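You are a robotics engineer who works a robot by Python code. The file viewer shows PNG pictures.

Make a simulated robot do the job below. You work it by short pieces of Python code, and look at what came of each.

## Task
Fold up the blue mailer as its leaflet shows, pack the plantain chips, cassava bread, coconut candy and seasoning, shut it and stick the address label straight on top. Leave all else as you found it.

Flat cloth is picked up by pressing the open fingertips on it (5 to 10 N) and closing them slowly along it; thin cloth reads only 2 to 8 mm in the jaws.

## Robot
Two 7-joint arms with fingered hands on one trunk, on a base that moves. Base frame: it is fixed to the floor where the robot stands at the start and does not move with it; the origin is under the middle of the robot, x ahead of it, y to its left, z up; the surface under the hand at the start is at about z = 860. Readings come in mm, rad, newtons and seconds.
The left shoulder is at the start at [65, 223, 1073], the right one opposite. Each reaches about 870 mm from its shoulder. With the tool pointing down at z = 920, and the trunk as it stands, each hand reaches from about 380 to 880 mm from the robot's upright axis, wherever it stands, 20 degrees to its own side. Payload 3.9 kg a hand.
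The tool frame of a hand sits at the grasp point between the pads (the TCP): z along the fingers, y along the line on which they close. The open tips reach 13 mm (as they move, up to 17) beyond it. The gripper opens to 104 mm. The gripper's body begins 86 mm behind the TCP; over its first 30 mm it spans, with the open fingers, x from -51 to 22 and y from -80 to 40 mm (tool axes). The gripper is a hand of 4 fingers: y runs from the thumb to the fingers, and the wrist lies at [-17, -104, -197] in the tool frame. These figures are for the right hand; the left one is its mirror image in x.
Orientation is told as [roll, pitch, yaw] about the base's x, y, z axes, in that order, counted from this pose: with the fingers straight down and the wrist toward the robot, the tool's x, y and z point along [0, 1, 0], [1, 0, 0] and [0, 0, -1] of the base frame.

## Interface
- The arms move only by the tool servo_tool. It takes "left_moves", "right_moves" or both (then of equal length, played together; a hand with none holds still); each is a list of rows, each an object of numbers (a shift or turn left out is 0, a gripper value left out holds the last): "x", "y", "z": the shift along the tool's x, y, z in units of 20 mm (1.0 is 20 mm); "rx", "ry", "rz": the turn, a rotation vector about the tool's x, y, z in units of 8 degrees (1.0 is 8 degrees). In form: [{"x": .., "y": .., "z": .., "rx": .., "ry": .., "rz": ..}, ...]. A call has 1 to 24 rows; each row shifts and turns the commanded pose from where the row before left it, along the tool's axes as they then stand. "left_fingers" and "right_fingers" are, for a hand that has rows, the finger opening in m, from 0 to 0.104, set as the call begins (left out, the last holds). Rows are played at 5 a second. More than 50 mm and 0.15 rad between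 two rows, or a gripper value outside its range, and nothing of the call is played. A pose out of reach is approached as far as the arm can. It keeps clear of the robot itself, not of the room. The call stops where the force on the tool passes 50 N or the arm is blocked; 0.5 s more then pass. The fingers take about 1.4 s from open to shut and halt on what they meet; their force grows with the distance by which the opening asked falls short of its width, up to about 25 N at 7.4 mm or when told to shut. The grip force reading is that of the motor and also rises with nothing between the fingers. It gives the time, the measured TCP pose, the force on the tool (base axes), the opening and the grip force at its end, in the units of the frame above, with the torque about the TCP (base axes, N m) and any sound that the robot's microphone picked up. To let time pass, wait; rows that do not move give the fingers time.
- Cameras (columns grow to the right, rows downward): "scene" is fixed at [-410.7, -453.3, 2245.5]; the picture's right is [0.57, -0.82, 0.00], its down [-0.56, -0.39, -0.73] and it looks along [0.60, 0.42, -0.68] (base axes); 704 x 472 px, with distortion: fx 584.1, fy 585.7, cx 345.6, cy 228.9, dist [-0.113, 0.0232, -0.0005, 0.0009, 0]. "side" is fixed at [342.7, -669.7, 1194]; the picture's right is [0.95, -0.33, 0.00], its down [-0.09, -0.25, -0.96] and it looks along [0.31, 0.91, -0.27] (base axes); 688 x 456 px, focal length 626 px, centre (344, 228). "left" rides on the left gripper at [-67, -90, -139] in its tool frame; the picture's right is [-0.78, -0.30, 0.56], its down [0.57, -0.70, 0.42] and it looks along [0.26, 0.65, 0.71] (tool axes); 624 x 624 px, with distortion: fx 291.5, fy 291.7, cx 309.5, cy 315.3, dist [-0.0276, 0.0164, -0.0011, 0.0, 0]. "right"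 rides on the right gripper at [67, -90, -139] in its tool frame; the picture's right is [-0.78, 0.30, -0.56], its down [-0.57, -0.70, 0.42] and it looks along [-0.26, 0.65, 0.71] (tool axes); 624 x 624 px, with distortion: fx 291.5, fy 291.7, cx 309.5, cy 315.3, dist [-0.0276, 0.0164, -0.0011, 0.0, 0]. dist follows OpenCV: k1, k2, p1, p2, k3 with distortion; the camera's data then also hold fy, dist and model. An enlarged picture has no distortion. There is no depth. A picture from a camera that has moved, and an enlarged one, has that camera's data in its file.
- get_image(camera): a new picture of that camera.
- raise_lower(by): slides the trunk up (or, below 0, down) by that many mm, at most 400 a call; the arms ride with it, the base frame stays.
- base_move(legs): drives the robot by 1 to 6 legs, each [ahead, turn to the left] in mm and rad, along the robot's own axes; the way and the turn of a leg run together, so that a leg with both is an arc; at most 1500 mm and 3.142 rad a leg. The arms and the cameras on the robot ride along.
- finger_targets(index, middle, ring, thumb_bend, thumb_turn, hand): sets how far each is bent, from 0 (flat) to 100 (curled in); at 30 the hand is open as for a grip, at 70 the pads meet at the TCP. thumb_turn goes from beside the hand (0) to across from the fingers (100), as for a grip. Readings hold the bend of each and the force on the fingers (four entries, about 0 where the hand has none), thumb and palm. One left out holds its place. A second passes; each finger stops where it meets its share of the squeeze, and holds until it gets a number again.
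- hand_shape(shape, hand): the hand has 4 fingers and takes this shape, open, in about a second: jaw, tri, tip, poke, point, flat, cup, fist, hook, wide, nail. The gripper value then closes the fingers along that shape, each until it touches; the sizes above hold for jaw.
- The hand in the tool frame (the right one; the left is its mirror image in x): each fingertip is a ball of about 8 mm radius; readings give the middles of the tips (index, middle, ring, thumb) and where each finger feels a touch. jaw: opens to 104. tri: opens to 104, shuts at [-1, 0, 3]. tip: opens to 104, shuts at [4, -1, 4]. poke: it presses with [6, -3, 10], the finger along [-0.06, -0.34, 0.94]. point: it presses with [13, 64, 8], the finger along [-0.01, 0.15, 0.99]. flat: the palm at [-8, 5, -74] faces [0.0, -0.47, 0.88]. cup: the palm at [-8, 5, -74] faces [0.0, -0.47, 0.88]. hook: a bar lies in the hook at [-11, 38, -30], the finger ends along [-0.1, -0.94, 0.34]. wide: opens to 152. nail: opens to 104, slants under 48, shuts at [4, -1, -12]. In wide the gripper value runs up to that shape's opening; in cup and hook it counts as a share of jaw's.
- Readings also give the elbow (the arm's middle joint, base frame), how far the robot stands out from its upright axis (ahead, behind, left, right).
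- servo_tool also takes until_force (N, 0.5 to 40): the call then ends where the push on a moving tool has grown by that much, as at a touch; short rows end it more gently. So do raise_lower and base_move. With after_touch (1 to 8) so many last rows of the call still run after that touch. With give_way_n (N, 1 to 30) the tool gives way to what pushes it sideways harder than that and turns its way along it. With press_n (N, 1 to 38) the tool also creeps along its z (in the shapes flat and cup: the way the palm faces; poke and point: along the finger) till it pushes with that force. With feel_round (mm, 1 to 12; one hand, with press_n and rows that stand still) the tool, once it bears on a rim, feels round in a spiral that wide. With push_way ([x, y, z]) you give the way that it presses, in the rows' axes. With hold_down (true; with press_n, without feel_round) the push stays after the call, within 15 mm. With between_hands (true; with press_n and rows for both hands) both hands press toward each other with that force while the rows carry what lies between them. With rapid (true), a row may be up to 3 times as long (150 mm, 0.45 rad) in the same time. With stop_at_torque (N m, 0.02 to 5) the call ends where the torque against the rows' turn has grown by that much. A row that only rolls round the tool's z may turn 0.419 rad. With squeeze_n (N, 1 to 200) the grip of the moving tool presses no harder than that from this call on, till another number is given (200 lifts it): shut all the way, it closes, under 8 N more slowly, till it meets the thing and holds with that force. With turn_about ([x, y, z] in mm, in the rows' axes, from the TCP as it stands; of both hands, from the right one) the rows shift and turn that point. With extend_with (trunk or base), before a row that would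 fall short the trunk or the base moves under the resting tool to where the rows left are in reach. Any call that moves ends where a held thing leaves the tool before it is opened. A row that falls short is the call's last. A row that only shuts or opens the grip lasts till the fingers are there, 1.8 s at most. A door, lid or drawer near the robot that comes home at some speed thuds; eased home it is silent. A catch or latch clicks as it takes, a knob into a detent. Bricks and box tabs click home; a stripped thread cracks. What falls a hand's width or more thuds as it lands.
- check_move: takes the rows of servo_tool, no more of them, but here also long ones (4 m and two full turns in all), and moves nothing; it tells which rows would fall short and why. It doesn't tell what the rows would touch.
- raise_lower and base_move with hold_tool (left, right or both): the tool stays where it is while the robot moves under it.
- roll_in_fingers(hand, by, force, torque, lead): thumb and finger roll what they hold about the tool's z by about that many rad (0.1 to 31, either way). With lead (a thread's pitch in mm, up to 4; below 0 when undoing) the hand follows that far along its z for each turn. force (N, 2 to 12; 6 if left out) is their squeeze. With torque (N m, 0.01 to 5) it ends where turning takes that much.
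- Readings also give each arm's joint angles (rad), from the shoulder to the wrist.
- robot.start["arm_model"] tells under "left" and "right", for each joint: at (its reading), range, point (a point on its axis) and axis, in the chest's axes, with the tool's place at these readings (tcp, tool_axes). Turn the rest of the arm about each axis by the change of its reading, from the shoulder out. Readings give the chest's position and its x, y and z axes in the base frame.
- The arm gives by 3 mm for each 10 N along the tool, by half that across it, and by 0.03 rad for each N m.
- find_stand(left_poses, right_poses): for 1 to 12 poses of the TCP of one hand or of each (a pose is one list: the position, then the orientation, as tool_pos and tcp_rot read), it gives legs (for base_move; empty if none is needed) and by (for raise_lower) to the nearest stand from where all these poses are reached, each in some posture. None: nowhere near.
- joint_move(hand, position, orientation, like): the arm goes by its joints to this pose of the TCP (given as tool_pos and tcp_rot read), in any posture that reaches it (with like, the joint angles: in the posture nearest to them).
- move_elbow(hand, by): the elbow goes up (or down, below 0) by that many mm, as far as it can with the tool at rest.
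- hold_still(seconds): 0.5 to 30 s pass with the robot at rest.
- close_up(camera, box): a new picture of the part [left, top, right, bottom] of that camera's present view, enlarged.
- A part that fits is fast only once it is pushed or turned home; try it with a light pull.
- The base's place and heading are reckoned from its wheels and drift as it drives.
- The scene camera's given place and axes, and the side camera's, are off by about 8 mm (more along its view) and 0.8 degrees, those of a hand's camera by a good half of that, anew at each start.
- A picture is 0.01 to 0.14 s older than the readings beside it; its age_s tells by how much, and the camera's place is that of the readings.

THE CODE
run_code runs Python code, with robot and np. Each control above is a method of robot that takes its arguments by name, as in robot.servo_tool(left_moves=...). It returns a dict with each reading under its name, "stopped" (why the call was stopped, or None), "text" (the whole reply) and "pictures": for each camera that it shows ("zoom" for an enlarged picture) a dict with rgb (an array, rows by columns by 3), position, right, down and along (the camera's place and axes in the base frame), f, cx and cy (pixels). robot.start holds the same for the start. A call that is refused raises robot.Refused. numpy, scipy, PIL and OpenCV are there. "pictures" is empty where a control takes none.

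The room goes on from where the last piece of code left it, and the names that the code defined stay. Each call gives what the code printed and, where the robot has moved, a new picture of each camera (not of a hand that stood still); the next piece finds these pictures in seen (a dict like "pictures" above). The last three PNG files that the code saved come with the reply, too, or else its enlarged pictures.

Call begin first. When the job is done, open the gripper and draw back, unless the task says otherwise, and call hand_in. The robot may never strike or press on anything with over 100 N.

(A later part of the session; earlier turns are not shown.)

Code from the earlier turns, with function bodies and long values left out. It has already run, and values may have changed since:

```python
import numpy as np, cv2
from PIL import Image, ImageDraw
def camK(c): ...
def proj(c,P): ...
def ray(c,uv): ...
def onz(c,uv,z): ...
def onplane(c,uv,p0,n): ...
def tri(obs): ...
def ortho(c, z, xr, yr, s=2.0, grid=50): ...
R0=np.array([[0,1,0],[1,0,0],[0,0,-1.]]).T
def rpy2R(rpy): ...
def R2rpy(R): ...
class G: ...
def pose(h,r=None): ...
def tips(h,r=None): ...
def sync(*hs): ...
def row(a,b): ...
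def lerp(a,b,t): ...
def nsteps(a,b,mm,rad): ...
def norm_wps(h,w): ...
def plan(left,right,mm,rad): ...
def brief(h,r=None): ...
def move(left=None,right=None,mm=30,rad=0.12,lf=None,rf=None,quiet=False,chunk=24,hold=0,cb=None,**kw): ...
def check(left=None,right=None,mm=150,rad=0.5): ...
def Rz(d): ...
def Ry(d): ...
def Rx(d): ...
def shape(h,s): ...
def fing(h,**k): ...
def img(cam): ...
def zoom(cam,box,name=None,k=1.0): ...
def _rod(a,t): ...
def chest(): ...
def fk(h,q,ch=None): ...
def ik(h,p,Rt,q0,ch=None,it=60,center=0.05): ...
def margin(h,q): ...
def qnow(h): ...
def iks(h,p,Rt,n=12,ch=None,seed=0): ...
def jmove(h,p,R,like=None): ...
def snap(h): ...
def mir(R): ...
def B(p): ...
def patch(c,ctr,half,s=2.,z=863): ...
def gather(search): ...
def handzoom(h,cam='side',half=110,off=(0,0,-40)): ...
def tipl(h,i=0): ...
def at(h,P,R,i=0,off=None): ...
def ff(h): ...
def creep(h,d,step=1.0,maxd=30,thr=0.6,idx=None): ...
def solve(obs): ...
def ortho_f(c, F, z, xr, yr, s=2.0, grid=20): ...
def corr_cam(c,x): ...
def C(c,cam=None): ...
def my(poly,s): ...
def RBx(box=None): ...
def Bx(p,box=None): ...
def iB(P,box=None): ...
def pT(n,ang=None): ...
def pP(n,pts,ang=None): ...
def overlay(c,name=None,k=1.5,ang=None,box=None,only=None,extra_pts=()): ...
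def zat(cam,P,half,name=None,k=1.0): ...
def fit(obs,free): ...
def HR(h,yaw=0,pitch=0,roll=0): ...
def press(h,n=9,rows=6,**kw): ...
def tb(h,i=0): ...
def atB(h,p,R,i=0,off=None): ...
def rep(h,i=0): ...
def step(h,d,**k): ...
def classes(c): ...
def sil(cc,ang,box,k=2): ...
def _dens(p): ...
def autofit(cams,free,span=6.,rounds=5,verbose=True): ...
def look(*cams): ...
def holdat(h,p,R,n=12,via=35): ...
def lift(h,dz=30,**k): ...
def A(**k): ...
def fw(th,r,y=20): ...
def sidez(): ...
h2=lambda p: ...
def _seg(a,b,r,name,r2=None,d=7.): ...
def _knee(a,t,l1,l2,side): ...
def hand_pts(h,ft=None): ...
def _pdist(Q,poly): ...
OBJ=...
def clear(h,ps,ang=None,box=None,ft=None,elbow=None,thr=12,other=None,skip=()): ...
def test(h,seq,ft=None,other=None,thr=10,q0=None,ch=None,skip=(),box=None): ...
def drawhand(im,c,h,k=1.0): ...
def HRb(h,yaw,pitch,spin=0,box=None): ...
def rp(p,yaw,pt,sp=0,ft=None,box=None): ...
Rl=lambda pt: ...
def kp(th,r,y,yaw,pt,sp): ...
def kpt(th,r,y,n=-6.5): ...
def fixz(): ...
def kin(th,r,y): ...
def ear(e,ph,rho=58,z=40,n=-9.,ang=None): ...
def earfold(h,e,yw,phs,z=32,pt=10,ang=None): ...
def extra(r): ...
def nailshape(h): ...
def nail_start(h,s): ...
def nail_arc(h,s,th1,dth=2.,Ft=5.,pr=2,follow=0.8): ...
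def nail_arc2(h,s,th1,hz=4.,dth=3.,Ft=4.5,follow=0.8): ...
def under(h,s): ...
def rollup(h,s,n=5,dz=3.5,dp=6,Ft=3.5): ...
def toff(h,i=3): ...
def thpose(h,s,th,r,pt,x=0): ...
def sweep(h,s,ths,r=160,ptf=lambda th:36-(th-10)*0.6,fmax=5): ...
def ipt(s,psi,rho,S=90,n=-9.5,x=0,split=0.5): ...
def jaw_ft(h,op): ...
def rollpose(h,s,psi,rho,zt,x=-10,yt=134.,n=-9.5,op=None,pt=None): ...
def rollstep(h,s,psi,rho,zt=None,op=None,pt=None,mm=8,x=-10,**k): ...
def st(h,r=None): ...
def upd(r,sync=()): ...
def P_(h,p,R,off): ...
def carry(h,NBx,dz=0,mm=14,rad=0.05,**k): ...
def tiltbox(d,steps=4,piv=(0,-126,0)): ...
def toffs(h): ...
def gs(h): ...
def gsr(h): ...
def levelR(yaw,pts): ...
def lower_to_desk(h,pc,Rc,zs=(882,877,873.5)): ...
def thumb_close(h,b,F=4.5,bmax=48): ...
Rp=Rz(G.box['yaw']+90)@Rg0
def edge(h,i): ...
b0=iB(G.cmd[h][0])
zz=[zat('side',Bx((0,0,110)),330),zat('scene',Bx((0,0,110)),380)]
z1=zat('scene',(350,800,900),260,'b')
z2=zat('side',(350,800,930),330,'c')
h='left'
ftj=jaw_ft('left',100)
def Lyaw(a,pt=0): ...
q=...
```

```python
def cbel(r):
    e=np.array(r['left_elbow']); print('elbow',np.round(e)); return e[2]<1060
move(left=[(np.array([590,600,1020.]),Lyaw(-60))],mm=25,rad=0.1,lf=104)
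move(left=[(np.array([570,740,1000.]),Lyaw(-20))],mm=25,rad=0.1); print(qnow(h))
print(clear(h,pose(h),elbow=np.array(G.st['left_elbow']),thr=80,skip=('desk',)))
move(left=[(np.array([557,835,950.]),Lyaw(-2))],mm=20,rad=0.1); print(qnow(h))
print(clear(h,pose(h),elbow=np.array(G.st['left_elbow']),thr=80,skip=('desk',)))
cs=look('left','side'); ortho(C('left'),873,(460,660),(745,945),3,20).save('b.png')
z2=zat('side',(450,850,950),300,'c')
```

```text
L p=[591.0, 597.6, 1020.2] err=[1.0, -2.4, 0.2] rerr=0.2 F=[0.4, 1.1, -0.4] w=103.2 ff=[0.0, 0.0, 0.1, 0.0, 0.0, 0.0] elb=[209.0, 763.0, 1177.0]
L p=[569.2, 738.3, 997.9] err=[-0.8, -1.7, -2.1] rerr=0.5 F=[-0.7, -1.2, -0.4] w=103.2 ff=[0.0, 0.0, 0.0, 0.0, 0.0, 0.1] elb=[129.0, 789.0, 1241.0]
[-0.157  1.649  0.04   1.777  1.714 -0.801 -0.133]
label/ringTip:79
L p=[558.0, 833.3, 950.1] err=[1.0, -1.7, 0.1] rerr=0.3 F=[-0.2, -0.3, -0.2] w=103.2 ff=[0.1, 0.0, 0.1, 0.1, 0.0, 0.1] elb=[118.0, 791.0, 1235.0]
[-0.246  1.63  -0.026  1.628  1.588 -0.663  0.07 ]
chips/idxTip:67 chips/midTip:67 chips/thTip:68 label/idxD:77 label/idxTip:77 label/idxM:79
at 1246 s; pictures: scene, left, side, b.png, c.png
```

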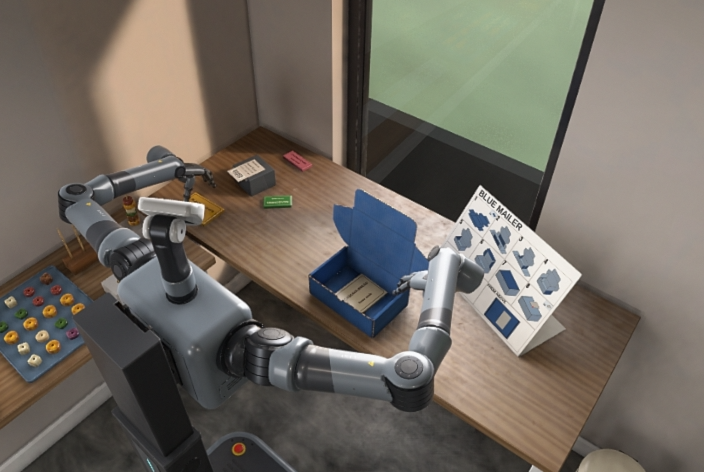

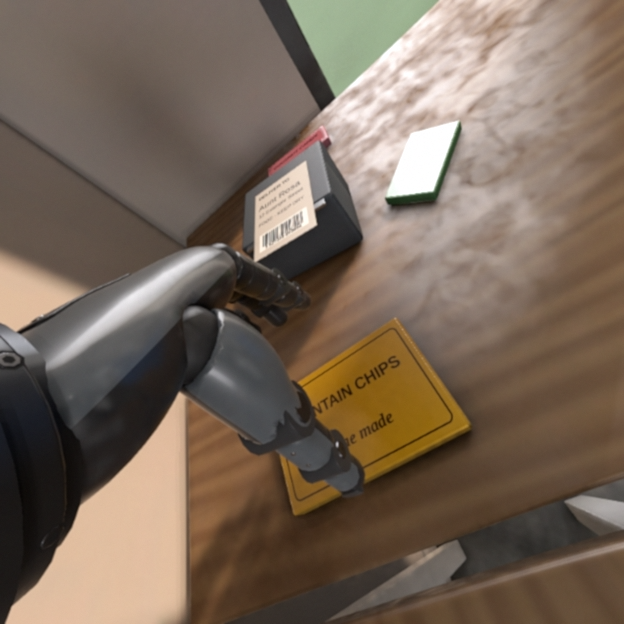

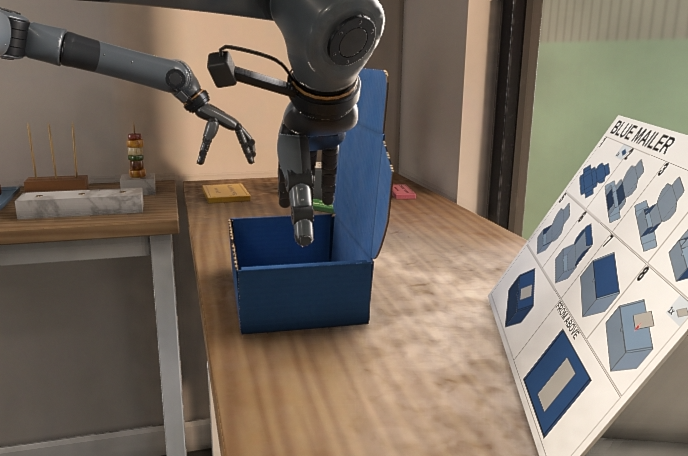

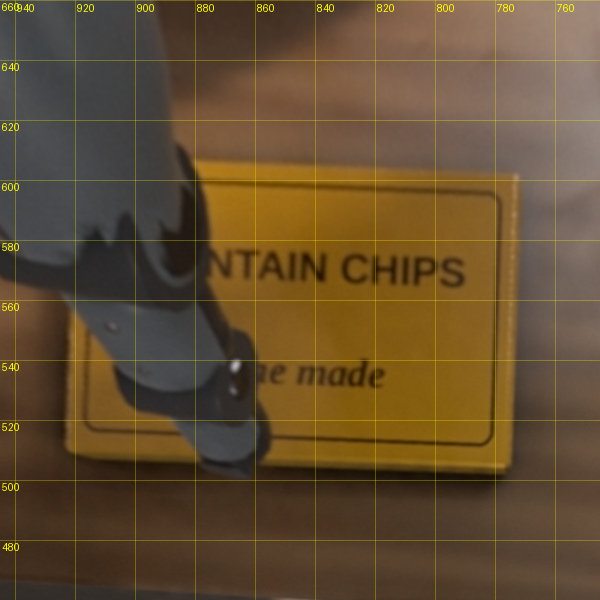

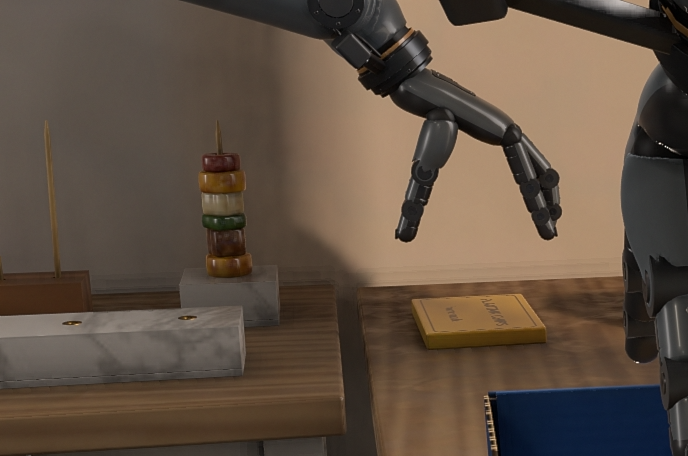

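```python
def pick_prep(h,cen,yaw,width,bm,tb0,pt=0.8,side=3):
    fing(h,index=bm-side,middle=bm,ring=bm-side,thumb_bend=tb0,thumb_turn=100); upd(robot.hold_still(seconds=0.5)); ft=np.array(G.st[h+'_fingertips']); print(ft.tolist())
    Rg0=Ry(-pt)@R0; Rc=Rz(yaw)@Rg0; sx=1 if h=='right' else -1
    off=np.array([-5.5*sx,ft[1,1]-width/2-7-4.5,0]); pc=np.array([cen[0],cen[1],860.])-Rc@off
    print('thumb gap',off[1]-width/2-(ft[3,1]+8))
    return pc,Rc,Rg0
pc,Rc,Rg0=pick_prep(h,(556.2,847.8),-2,97,29,25)
move(left=(np.r_[pc[:2],895],Rc),mm=14); print(clear(h,pose(h),elbow=np.array(G.st['left_elbow']),thr=60,skip=('desk','chips')))
if lower_to_desk(h,pc,Rc,zs=(884,878,874.5)):
    move(left=(G.cmd[h][0]+[0,0,0.4],None),quiet=True)
    thumb_close(h,31,F=4.5)
    move(left=(G.cmd[h][0]+[0,0,10],None),mm=3,quiet=True)
    for i in range(3): upd(robot.hold_still(seconds=2.5)); gsr(h)
print(G.st['left_fingertips'])
z2=zat('side',(556,848,890),90,'c')
```

```text
[[-13.2, 61.6, 1.2], [10.6, 62.9, 2.6], [35.2, 64.9, -2.2], [-1.1, -63.7, 0.4]]
thumb gap 10.100000000000001
L p=[552.8, 838.6, 895.7] err=[-0.3, -3.8, 0.7] rerr=0.2 F=[0.8, -0.2, -0.4] w=112.8 ff=[0.1, 0.0, 0.0, 0.0, 0.0, 0.0] elb=[120.0, 789.0, 1203.0]
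table2/thTip:40 table2/thD:45 table2/thM:59
112.7 [871.4, 869.5, 874.3, 869.6] [0.0, 0.7, 0.1, 0.0, 0.0, 0.0] [None, [4.7, 1.4, -10.2], None, None] None 
[553.4 841.1 871.1]
31 104.4 [871.8, 869.0, 874.7, 868.1] [0.4, 0.3, 0.0, 0.1, 2.2, 0.1] [[-8.5, 0.8, 2.4], None, None, [3.4, 0.5, -2.3]] [-0.33, -0.02, 0.82] 
33 103.6 [872.6, 869.1, 874.7, 867.8] [0.1, 0.0, 0.0, 0.0, 3.0, 0.0] [None, None, None, [-2.3, -1.2, -4.1]] [-0.41, 0.13, 1.89] 
35 103.7 [871.6, 868.3, 873.7, 866.9] [0.2, 1.9, 0.1, 0.1, 2.2, 0.1] [None, [2.3, 0.1, -7.3], None, [1.8, -0.6, -3.8]] [-0.15, -0.08, 2.58] 
37 101.9 [871.4, 868.1, 873.5, 868.0] [0.2, 0.9, 0.0, 0.1, 3.3, 0.0] [None, [-6.2, -0.4, -0.6], None, [-3.6, -0.4, -6.3]] [-0.57, -0.32, 2.83] 
39 99.7 [871.0, 867.9, 873.7, 868.0] [2.5, 0.0, 0.1, 0.0, 2.9, 0.0] [[-8.2, 0.4, 1.2], None, None, [2.5, 0.1, -3.1]] [-0.68, 0.0, 2.03] 
41 99.9 [872.2, 870.3, 876.0, 868.9] [5.0, 0.1, 0.0, 0.0, 2.8, 0.0] [[-9.3, -0.3, 2.2], None, None, [8.1, -1.1, 0.8]] [0.28, 0.0, 2.74] 
43 98.5 [872.6, 870.1, 874.2, 869.0] [3.9, 5.0, 0.1, 0.1, 8.0, 0.1] [[-7.7, -0.2, 2.2], [-6.1, 0.0, -0.5], None, [4.0, 0.1, -1.5]] [-0.65, 0.05, 3.49] 
97.9 [2.7, 2.9, 0.0, 0.1, 5.8, 0.0] edge above tips [-1.0, 0.2, None, 1.3] [-0.02, -0.02, -0.58] 
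97.9 [2.6, 3.0, 0.0, 0.1, 5.9, 0.0] edge above tips [-0.8, -0.6, None, 0.7] [0.05, 0.25, -0.74] 
97.9 [2.6, 2.9, 0.0, 0.0, 5.8, 0.1] edge above tips [-0.3, 0.2, None, 0.4] [-0.07, -0.04, -0.71] 
[[-13.7, 65.9, -0.8], [11.4, 65.4, 2.8], [35.0, 65.8, -2.2], [-6.1, -46.7, 2.8]]
at 1272 s; pictures: scene, left, side, c.png
```

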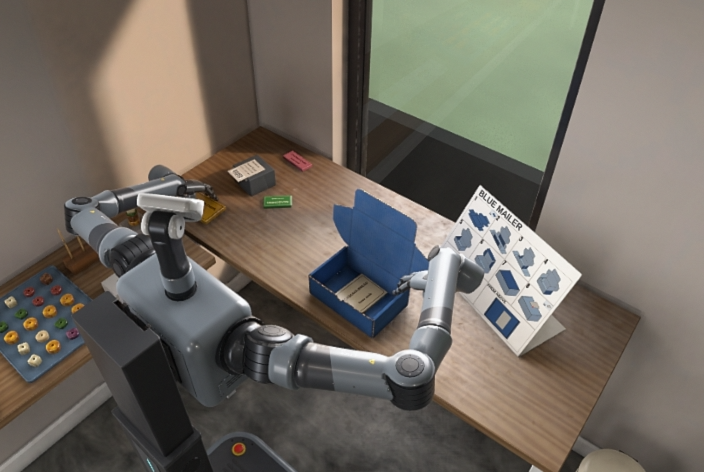

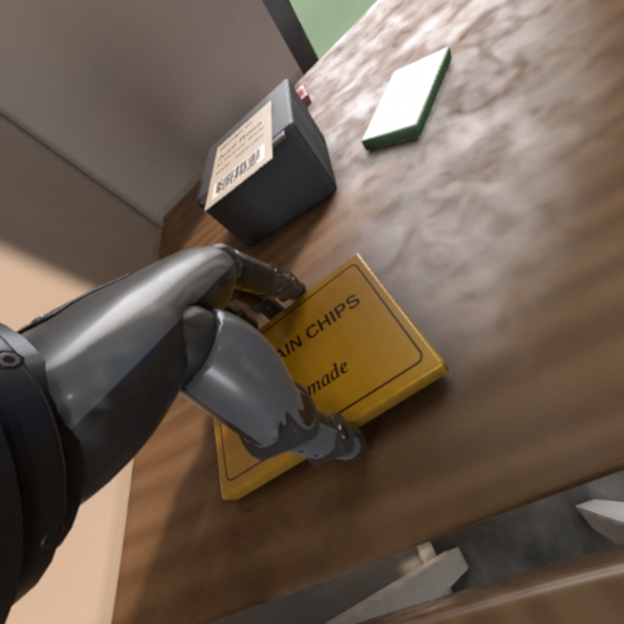

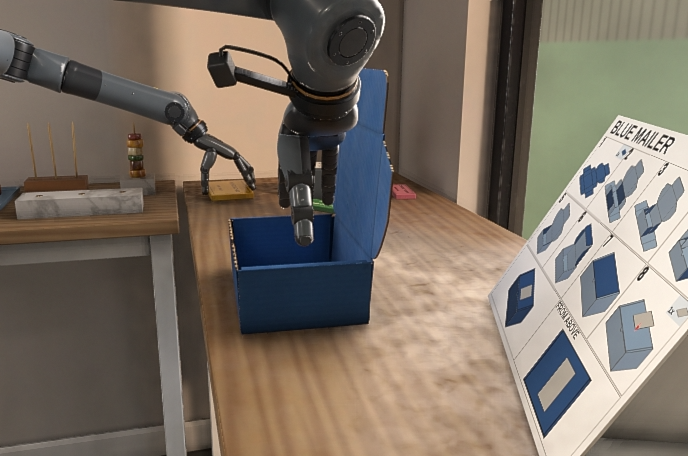

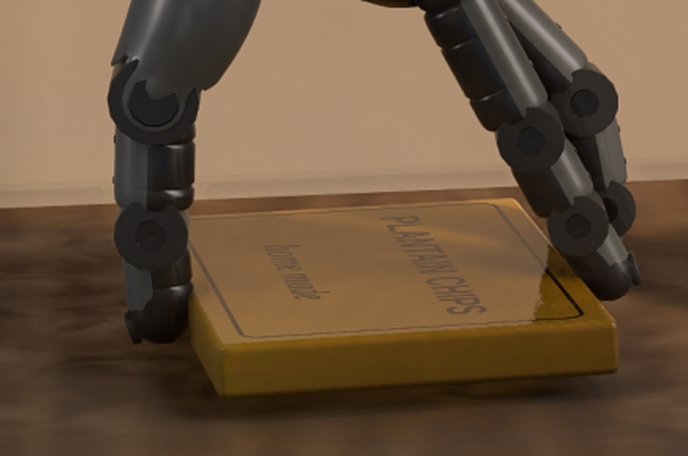

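```python
move(left=(G.cmd[h][0]+[0,0,-7],None),mm=3,quiet=True); gs(h)
fing(h,index=19,ring=21); gs(h)
fing(h,thumb_bend=33,middle=30); gs(h)
creep(h,[0,0,-1],0.6,7,0.5); gs(h)
move(left=(G.cmd[h][0]+[0,0,0.6],None),quiet=True)
thumb_close(h,38,F=5)
move(left=(G.cmd[h][0]+[0,0,11],None),mm=3,quiet=True)
for i in range(3): upd(robot.hold_still(seconds=2.5)); gsr(h)
print(G.st['left_fingertips'])
z2=zat('side',(556,848,890),90,'c')
```

```text
98.0 [874.4, 870.7, 875.6, 868.8] [2.8, 3.0, 0.1, 0.0, 6.0, 0.1] [[-6.4, 1.0, -0.4], [-6.3, -0.2, -0.0], None, [6.6, 1.2, 1.6]] None 
106.2 [877.6, 870.6, 877.6, 869.0] [0.0, 5.7, 0.0, 0.1, 5.7, 0.1] [None, [-6.3, 0.0, -0.2], None, [5.8, -0.1, -1.1]] [-0.02, 0.28, -0.65] 
110.6 [876.4, 868.0, 877.5, 869.7] [0.0, 3.1, 0.1, 0.0, 2.8, 0.1] [None, [-6.3, 0.2, 1.2], None, [7.1, 0.3, 4.2]] [-0.41, 0.16, -0.31] 
110.6 [876.4, 868.0, 877.5, 869.7] [0.0, 3.1, 0.1, 0.0, 2.8, 0.1] [None, [-6.3, 0.2, 1.2], None, [7.1, 0.3, 4.2]] [-0.41, 0.16, -0.31] 
38 110.8 [878.9, 871.1, 879.4, 871.9] [0.0, 1.6, 0.0, 0.0, 1.3, 0.0] [None, [-7.0, -0.5, 0.9], None, [6.7, 0.9, 0.4]] [-0.08, 0.1, 0.05] 
40 111.8 [878.6, 871.1, 879.1, 871.3] [0.0, 0.0, 0.0, 0.0, 0.0, 0.0] [None, None, None, None] [0.0, -0.09, 0.32] 
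43 111.9 [878.5, 871.8, 879.2, 871.1] [0.0, 1.0, 0.0, 0.1, 0.9, 0.1] [None, [-7.9, -0.3, -0.9], None, [8.1, -0.1, 0.6]] [0.15, -0.1, -0.05] 
46 111.0 [877.7, 869.9, 877.8, 869.7] [0.0, 1.0, 0.0, 0.1, 0.9, 0.1] [None, [-6.2, 1.2, 0.9], None, [5.6, -1.3, 1.6]] [-0.05, 0.04, 0.3] 
110.8 [0.0, 0.9, 0.0, 0.0, 0.8, 0.1] edge above tips [None, -0.5, None, 0.4] [-0.04, 0.13, -0.6] 
110.8 [0.0, 0.8, 0.0, 0.1, 0.9, 0.0] edge above tips [None, -0.0, None, 0.1] [-0.04, 0.0, -0.59] 
110.8 [0.0, 0.9, 0.0, 0.1, 0.9, 0.0] edge above tips [None, -1.2, None, -0.5] [-0.02, -0.01, -0.62] 
[[-13.3, 72.3, -3.6], [11.5, 60.8, 2.2], [36.5, 71.8, -3.9], [-4.3, -52.9, 2.2]]
at 1288 s; pictures: scene, left, side, c.png
```

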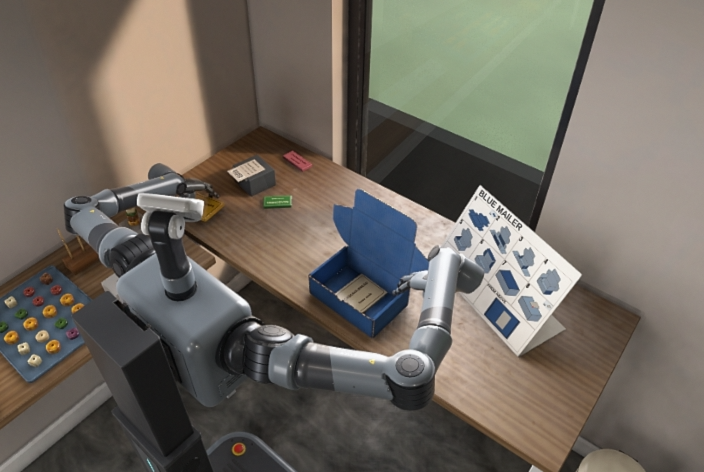

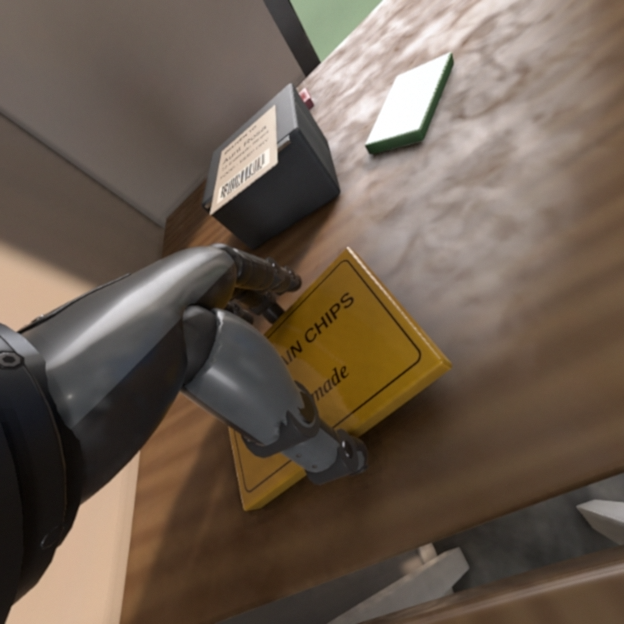

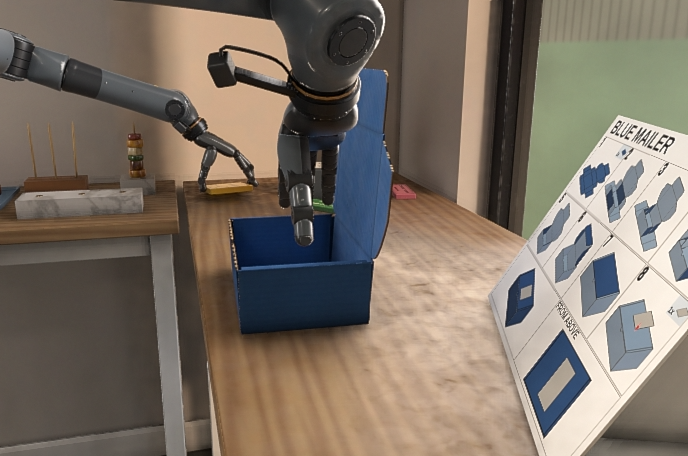

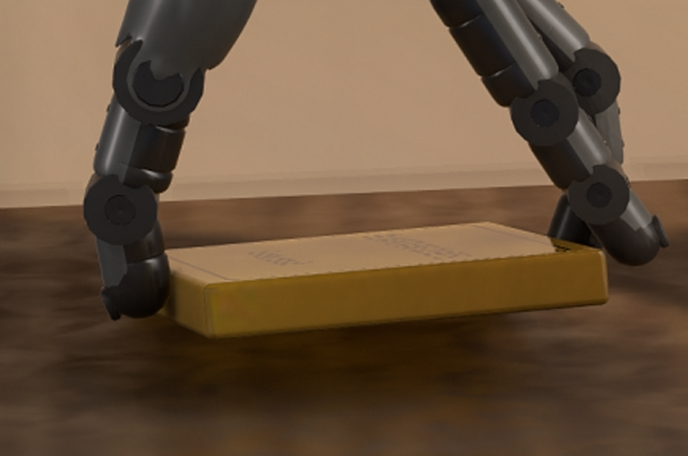

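```python
move(left=(G.cmd[h][0]+[0,0,-10],None),mm=3,quiet=True,squeeze_n=7); gs(h)
fing(h,thumb_bend=28,middle=25); gs(h); print(G.st['left_fingertips'],G.st['left_bend'])
creep(h,[0,0,-1],0.6,7,0.5); gs(h)
move(left=(G.cmd[h][0]+[0,0,1.8],None),quiet=True)
fing(h,thumb_bend=46,middle=36); gs(h); upd(robot.hold_still(seconds=1.5)); gs(h)
print(G.st['left_fingertips'],G.st['left_bend'])
z2=zat('side',(556,848,890),90,'c')
```

```text
110.6 [879.0, 870.9, 879.1, 871.0] [0.0, 1.2, 0.1, 0.0, 1.3, 0.1] [None, [-6.4, 0.3, 0.8], None, [7.1, -1.0, -0.1]] None 
117.1 [879.5, 872.9, 879.6, 871.8] [0.0, 0.1, 0.0, 0.0, 0.0, 0.0] [None, None, None, None] [-0.35, 0.34, -0.23] 
[[-13.3, 72.3, -3.6], [10.9, 67.7, 2.8], [36.5, 71.8, -3.9], [-4.5, -58.6, 1.8]] [19.0, 25.0, 21.0, 36.0, 95.0]
119.7 [874.3, 867.7, 874.4, 866.9] [0.0, 0.0, 0.0, 0.0, 0.6, 0.0] [None, None, None, [-0.2, 0.4, -7.1]] None 
118.5 [877.7, 868.1, 878.0, 870.7] [0.1, 2.3, 0.0, 0.0, 0.1, 0.1] [None, [2.3, 0.8, -6.6], None, None] [0.05, 0.0, 0.26] 
119.3 [877.9, 868.2, 878.1, 872.0] [0.0, 2.8, 0.0, 0.0, 0.1, 0.0] [None, [2.5, -0.8, -8.1], None, None] [0.79, 0.05, 2.4] 
[[-13.3, 72.3, -3.6], [11.6, 55.7, 5.7], [36.5, 71.8, -3.9], [-3.6, -61.2, -0.4]] [19.0, 33.0, 21.0, 21.0, 95.0]
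at 1299 s; pictures: scene, left, side, c.png
```

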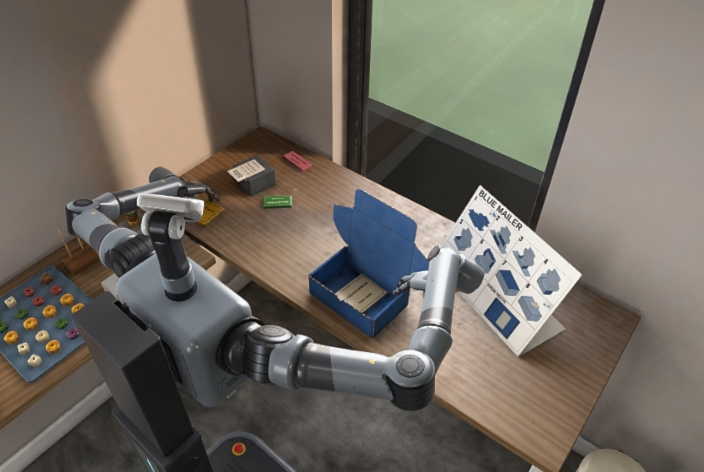

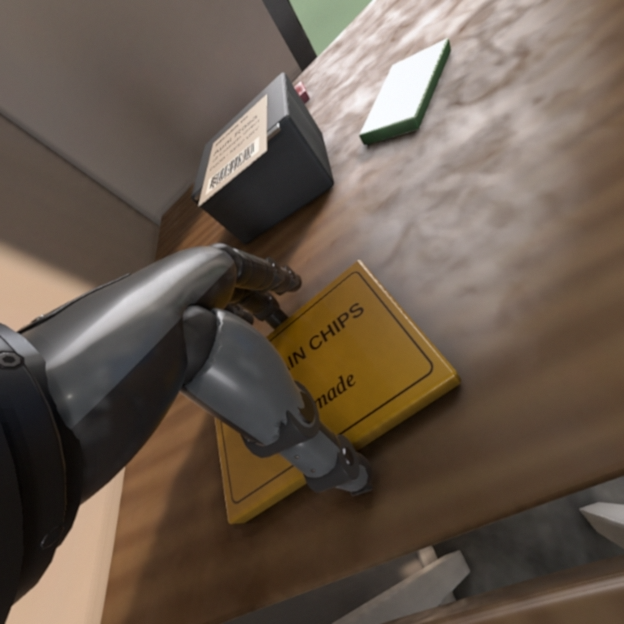

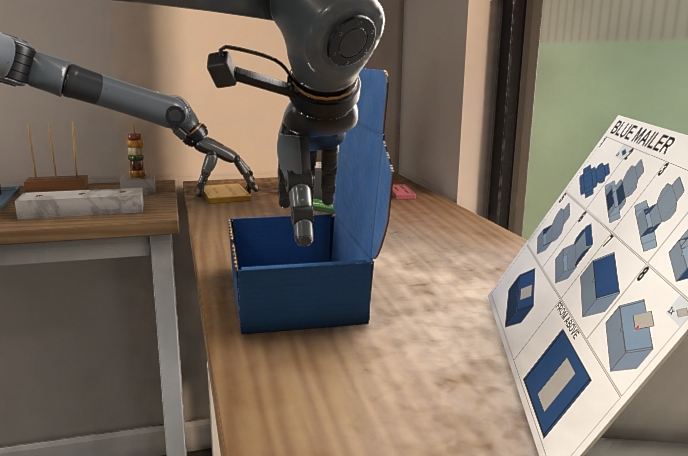

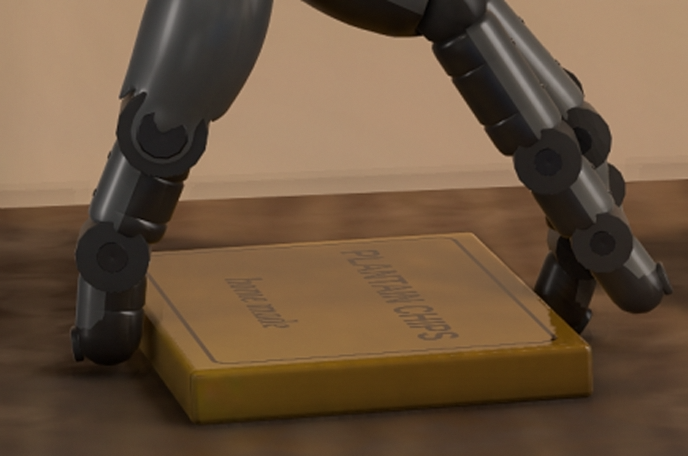

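```python
fing(h,middle=24); move(left=(G.cmd[h][0]+[0,0,45],None),mm=10,quiet=True,squeeze_n=200)
shape(h,'jaw'); move(left=G.cmd[h],lf=104,hold=2,quiet=True)
cs=look('left'); ortho(C('left'),874,(460,660),(745,945),3,20).save('b.png')
fing(h,index=20,middle=30,ring=22,thumb_bend=24,thumb_turn=100); upd(robot.hold_still(seconds=0.5)); print(G.st['left_fingertips'],G.st['left_bend'])
fing(h,thumb_bend=43); upd(robot.hold_still(seconds=0.5)); print(G.st['left_fingertips'],G.st['left_bend'])
fing(h,thumb_bend=24); upd(robot.hold_still(seconds=0.5)); print(G.st['left_fingertips'],G.st['left_bend'])
```

```text
[[-13.5, 72.7, -3.8], [11.5, 59.5, 4.8], [36.0, 70.4, -4.2], [-1.2, -64.9, -1.2]] [20.0, 30.0, 22.0, 17.0, 97.0]
[[-13.5, 72.7, -3.8], [11.5, 59.5, 4.8], [36.0, 70.4, -4.2], [0.1, -43.8, 1.4]] [20.0, 30.0, 22.0, 37.0, 99.0]
[[-13.5, 72.7, -3.8], [11.5, 59.5, 4.8], [36.0, 70.4, -4.2], [0.0, -66.4, -0.8]] [20.0, 30.0, 22.0, 24.0, 97.0]
at 1309 s; pictures: scene, left, side, b.png
```

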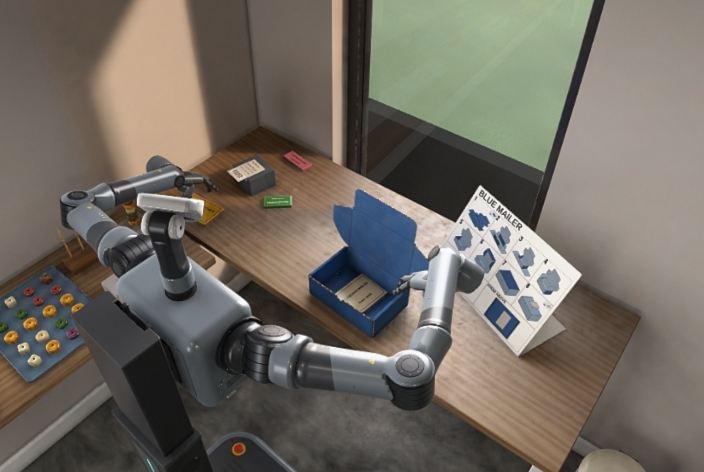

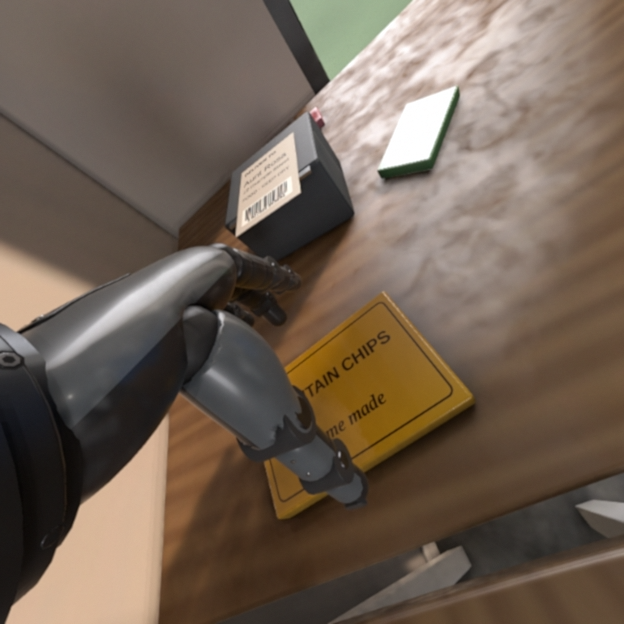

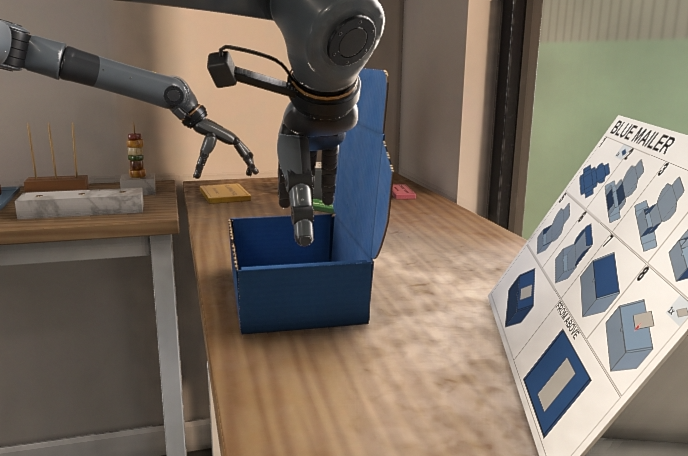

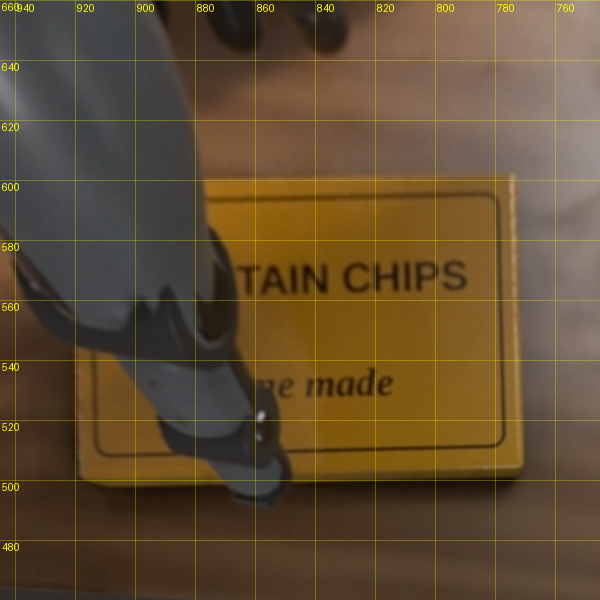

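```python
def pick2(h,cen,yaw,width,tbs,pt=1.3,gap=4.5,zs=(884,878.5,875)):
    ft=np.array(G.st[h+'_fingertips']); Rg0=Ry(-pt)@R0; Rc=Rz(yaw)@Rg0; sx=1 if h=='right' else -1
    off=np.array([-5.5*sx,ft[1,1]-width/2-7-gap,0]); pc=np.array([cen[0],cen[1],860.])-Rc@off
    print('thumb gap',round(off[1]-width/2-(ft[3,1]+8),1))
    move(**{h:(np.r_[pc[:2],895],Rc)},mm=14,quiet=True); move(**{h:(np.r_[pc[:2],891],Rc)},quiet=True)
    if lower_to_desk(h,pc,Rc,zs=zs):
        for b in tbs:
            fing(h,thumb_bend=b); upd(robot.hold_still(seconds=0.6)); print(b,end=' '); gs(h)
            if ff(h)[4]>4.2: break
    return pc,Rc,Rg0
pc,Rc,Rg0=pick2(h,(551.5,846.2),1.4,97,(43,47))
print(G.st['left_fingertips'])
if ff(h)[4]>3 and ff(h)[1]>3:
    move(left=(G.cmd[h][0]+[0,0,11],None),mm=3,quiet=True)
    for i in range(3): upd(robot.hold_still(seconds=2.5)); gsr(h)
z2=zat('side',(556,848,890),90,'c')
```

```text
thumb gap 9.4
123.5 [876.7, 869.0, 877.3, 870.2] [0.0, 0.6, 0.1, 0.0, 0.0, 0.1] [None, [2.0, -0.1, -7.5], None, None] None 
[553.1 839.8 871.1]
43 110.2 [876.6, 868.2, 877.0, 870.1] [0.1, 2.3, 0.0, 0.1, 4.5, 0.0] [None, [-6.3, -0.3, -0.2], None, [1.0, -2.0, -5.3]] [-0.36, -0.69, 2.34] 
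[[-13.5, 72.7, -3.8], [11.6, 63.5, 4.4], [36.0, 70.4, -4.2], [9.5, -50.3, -0.1]]
at 1318 s; pictures: scene, left, side, c.png
```

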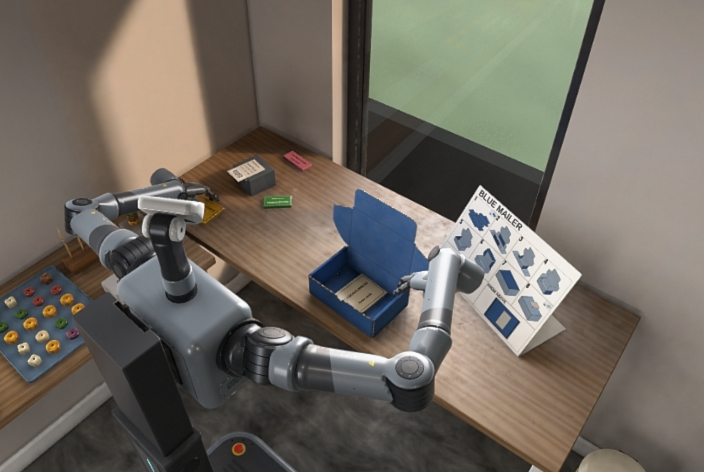

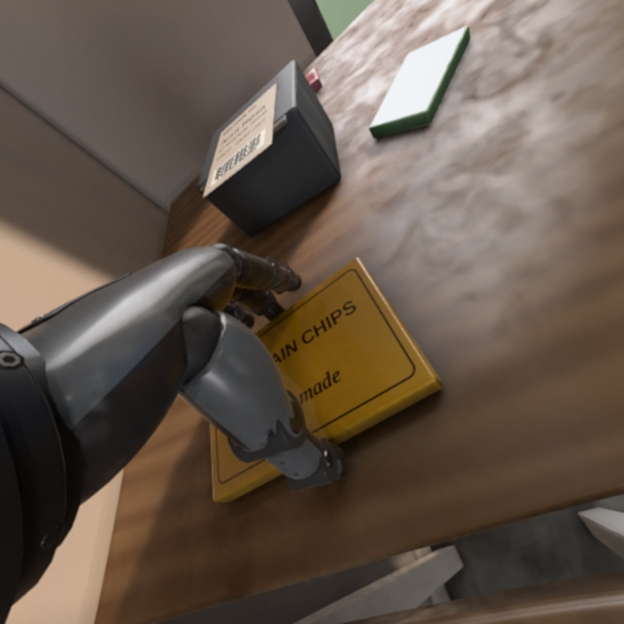

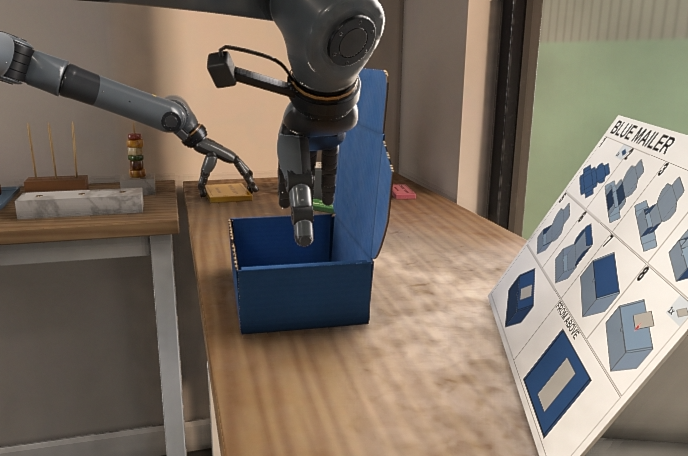

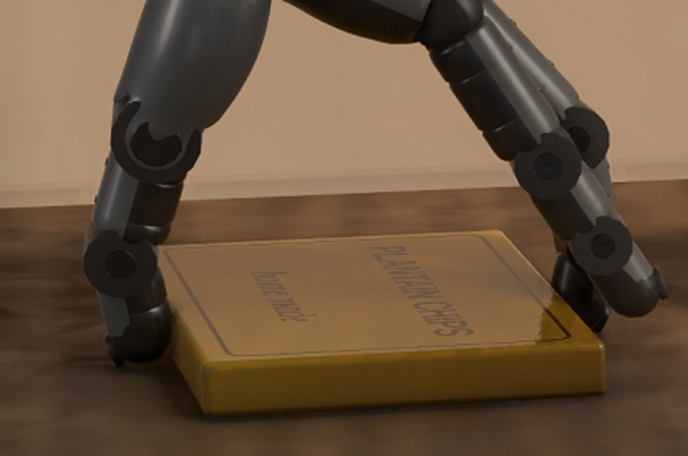

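```python
move(left=(G.cmd[h][0]+[0,0,4],None),mm=2,quiet=True,hold=3); gs(h); print(G.st['left_fingertips'],G.st['left_bend'])
if ff(h)[1]<3.8:
    fing(h,thumb_bend=50); upd(robot.hold_still(seconds=1)); gs(h); print(G.st['left_fingertips'],G.st['left_bend'])
move(left=(G.cmd[h][0]+[0,0,8],None),mm=3,quiet=True)
for i in range(3): upd(robot.hold_still(seconds=2.5)); gsr(h)
print(G.st['left_fingertips'])
z2=zat('side',(556,848,890),90,'c')
```

```text
**  1319.1 {'stopped in row 1 (left hand)': 'the held thing left the tool; the commanded pose is now the measured one'} []
112.0 [876.5, 868.7, 876.8, 868.9] [0.1, 4.6, 0.1, 0.0, 2.9, 0.0] [None, [-2.1, -1.0, -3.4], None, [6.6, 2.6, -0.8]] None stopped in row 1 (left hand): the held thing left the tool; the commanded pose is now the measured one
[[-13.5, 72.7, -3.8], [11.4, 56.9, 3.6], [36.0, 70.4, -4.2], [-10.1, -54.2, 1.2]] [20.0, 32.0, 22.0, 40.0, 92.0]
  **  1320.5 {'stopped in row 3 (left hand)': 'the held thing left the tool; the commanded pose is now the measured one'} []
104.7 [0.0, 3.1, 0.0, 0.0, 1.8, 0.0] edge above tips [None, -4.8, None, -5.7] [0.37, 0.16, 2.95] 
104.5 [0.1, 3.1, 0.0, 0.1, 1.8, 0.1] edge above tips [None, -5.2, None, -5.7] [0.73, 0.11, 3.14] 
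104.5 [0.0, 3.1, 0.0, 0.0, 1.7, 0.1] edge above tips [None, -4.6, None, -5.4] [0.73, 0.28, 2.93] 
[[-13.5, 72.7, -3.8], [11.5, 58.7, 4.1], [36.0, 70.4, -4.2], [-9.8, -46.9, 0.1]]
at 1328 s; pictures: scene, left, side, c.png
```

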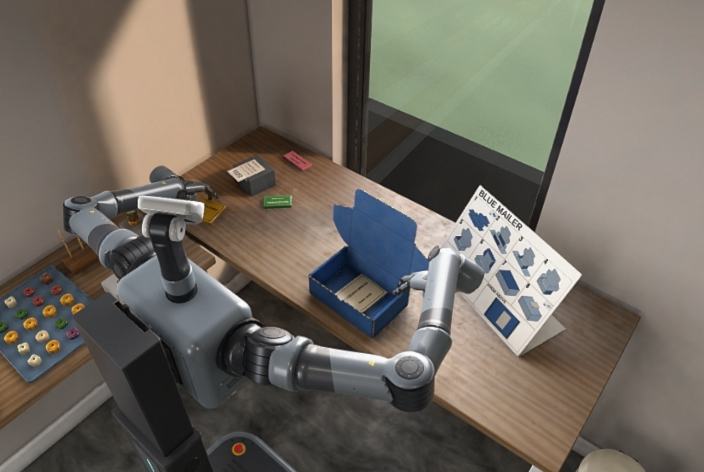

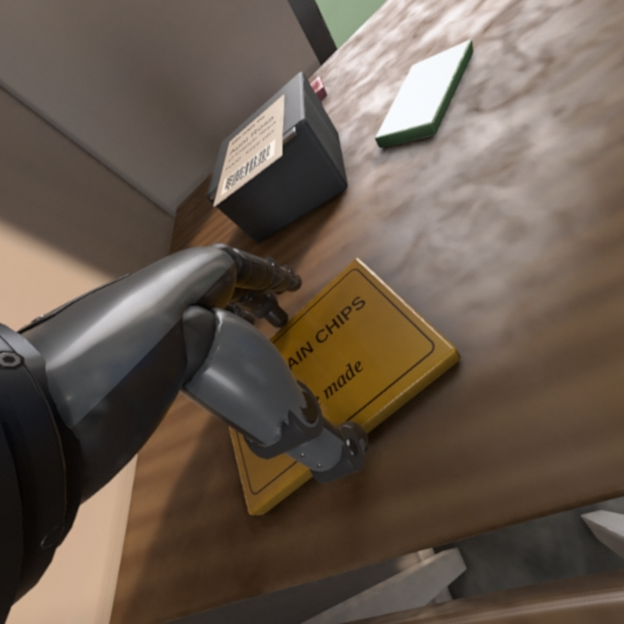

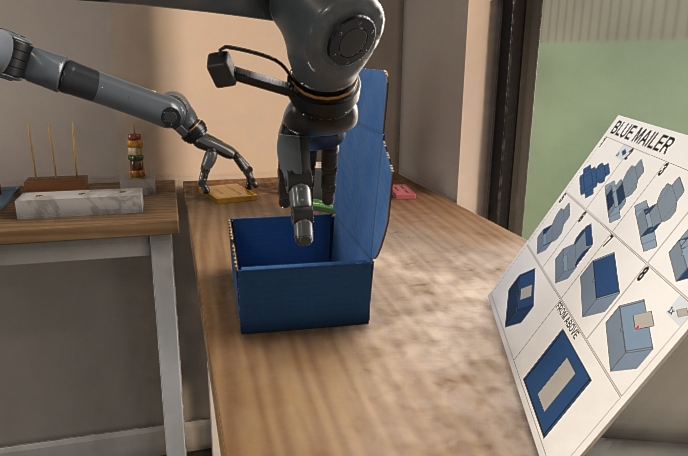

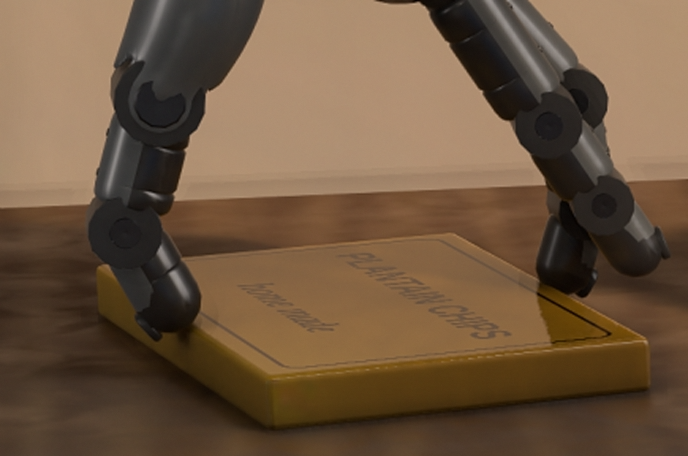

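```python
sync(h); 
for i in range(3):
    move(left=(G.cmd[h][0]+[0,0,15],None),mm=8,quiet=True)
shape(h,'wide'); move(left=(np.array([553,835,925.]),Lyaw(0)),lf=114,hold=3,mm=12,quiet=True,squeeze_n=200); print(G.st['left_fingertips'])
cs=look('left'); ortho(C('left'),874,(460,660),(745,945),3,20).save('b.png')
```

```text
**  1329.0 {'stopped in row 2 (left hand)': 'the held thing left the tool; the commanded pose is now the measured one'} []
[[-13.2, 62.9, 1.2], [11.2, 64.6, 2.2], [35.1, 64.8, -2.9], [0.0, -69.3, -3.8]]
at 1333 s; pictures: scene, left, side, b.png
```

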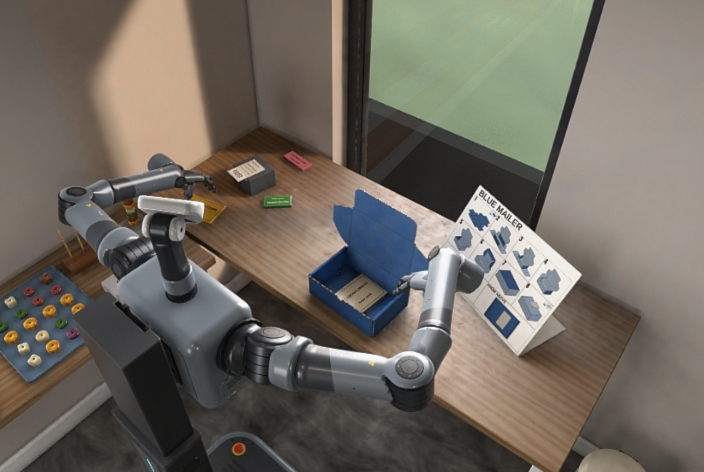

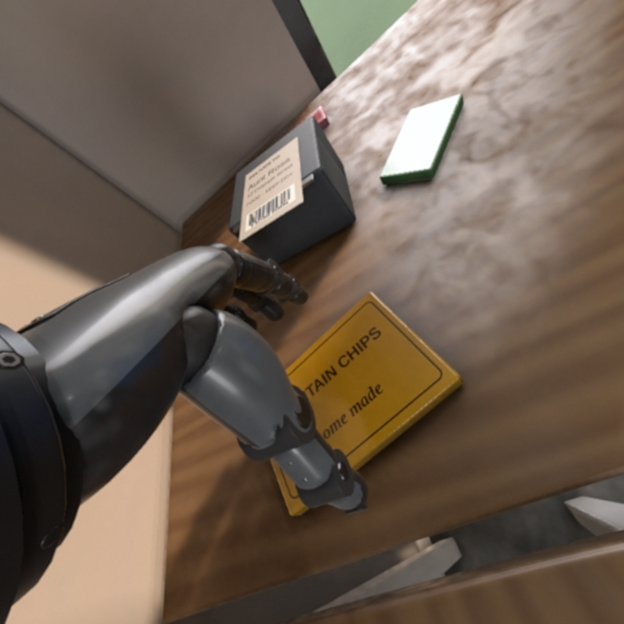

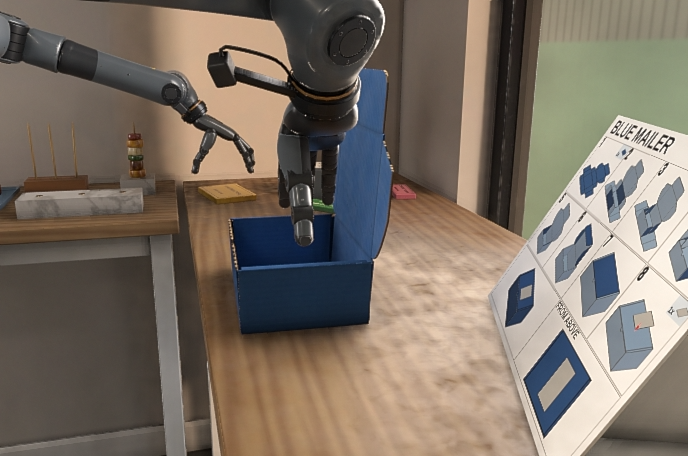

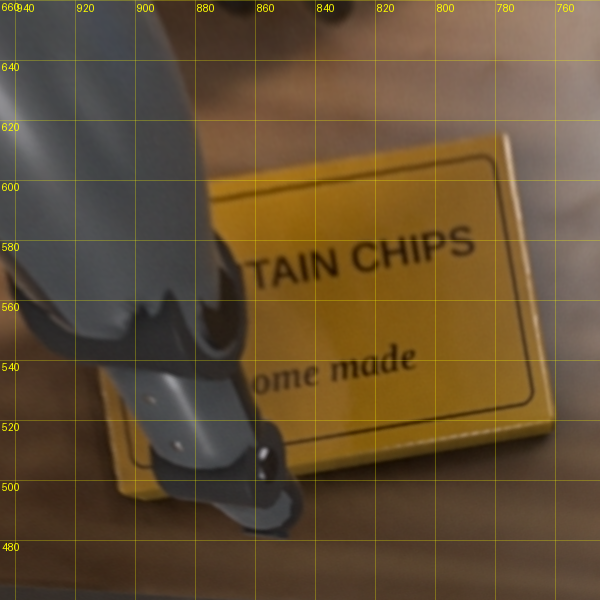

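```python
def pick3(h,cen,yaw,sq=7,pt=0.7,back=1.6,xo=4.,yo=0.,zs=(884,878.5,875),close=0):
    Rg0=Ry(-pt)@R0; Rc=Rz(yaw)@Rg0; sx=1 if h=='right' else -1
    pc=np.array([cen[0],cen[1],860.])-Rc@np.array([-xo*sx,yo,0])
    move(**{h:(np.r_[pc[:2],897],Rc)},mm=14,quiet=True); move(**{h:(np.r_[pc[:2],891],Rc)},quiet=True)
    if lower_to_desk(h,pc,Rc,zs=zs):
        move(**{h:(G.cmd[h][0]+[0,0,back],None)},quiet=True)
        move(**{h:G.cmd[h],h[0]+'f':close},hold=10,quiet=True,squeeze_n=sq); gs(h); print(G.st[h+'_fingertips'])
        return pc,Rc,Rg0
    return None,Rc,Rg0
pc,Rc,Rg0=pick3(h,(555.8,841.3),9.2,close=70,yo=-0.5)
if pc is not None:
    move(left=(G.cmd[h][0]+[0,0,11],None),mm=3,quiet=True)
    for i in range(5): upd(robot.hold_still(seconds=2.5)); gsr(h)
print(G.st['left_fingertips'])
z2=zat('side',(556,848,890),90,'c')
```

```text
112.7 [869.4, 868.2, 872.4, 868.4] [0.0, 2.0, 0.0, 0.0, 0.1, 0.1] [None, [3.1, -0.4, -8.6], None, None] None 
[557.8 836.1 868.4]
95.5 [868.8, 869.5, 872.7, 871.7] [8.8, 4.0, 0.1, 0.0, 10.6, 0.0] [[-8.0, -0.8, 5.5], [-6.3, -0.4, 0.6], None, [7.1, 0.0, 2.5]] [1.19, 0.08, 3.95] 
[[-12.1, 53.7, 5.2], [10.9, 52.2, 4.4], [34.2, 53.8, 1.3], [1.4, -59.9, 0.7]]
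97.0 [6.2, 4.1, 0.6, 0.1, 10.6, 0.1] edge above tips [5.1, 0.5, 0.1, 1.5] [0.1, 0.04, -0.84] 
97.3 [6.3, 4.0, 1.2, 0.0, 11.2, 0.0] edge above tips [5.9, 0.4, 0.4, 2.0] [0.04, -0.11, -0.5] 
97.3 [6.4, 4.0, 0.9, 0.0, 11.1, 0.0] edge above tips [5.4, 0.1, 0.6, 1.7] [0.17, 0.03, -0.66] 
97.3 [6.4, 4.0, 0.8, 0.0, 11.1, 0.0] edge above tips [4.7, 0.1, -0.3, 1.8] [-0.05, -0.02, -0.57] 
96.9 [6.5, 4.1, 0.9, 0.0, 11.2, 0.1] edge above tips [5.4, 0.5, -0.1, 1.9] [0.02, -0.16, -0.76] 
[[-12.1, 53.7, 5.2], [10.9, 52.2, 4.4], [34.8, 51.8, 0.0], [-0.3, -59.8, 0.7]]
at 1358 s; pictures: scene, left, side, c.png
```

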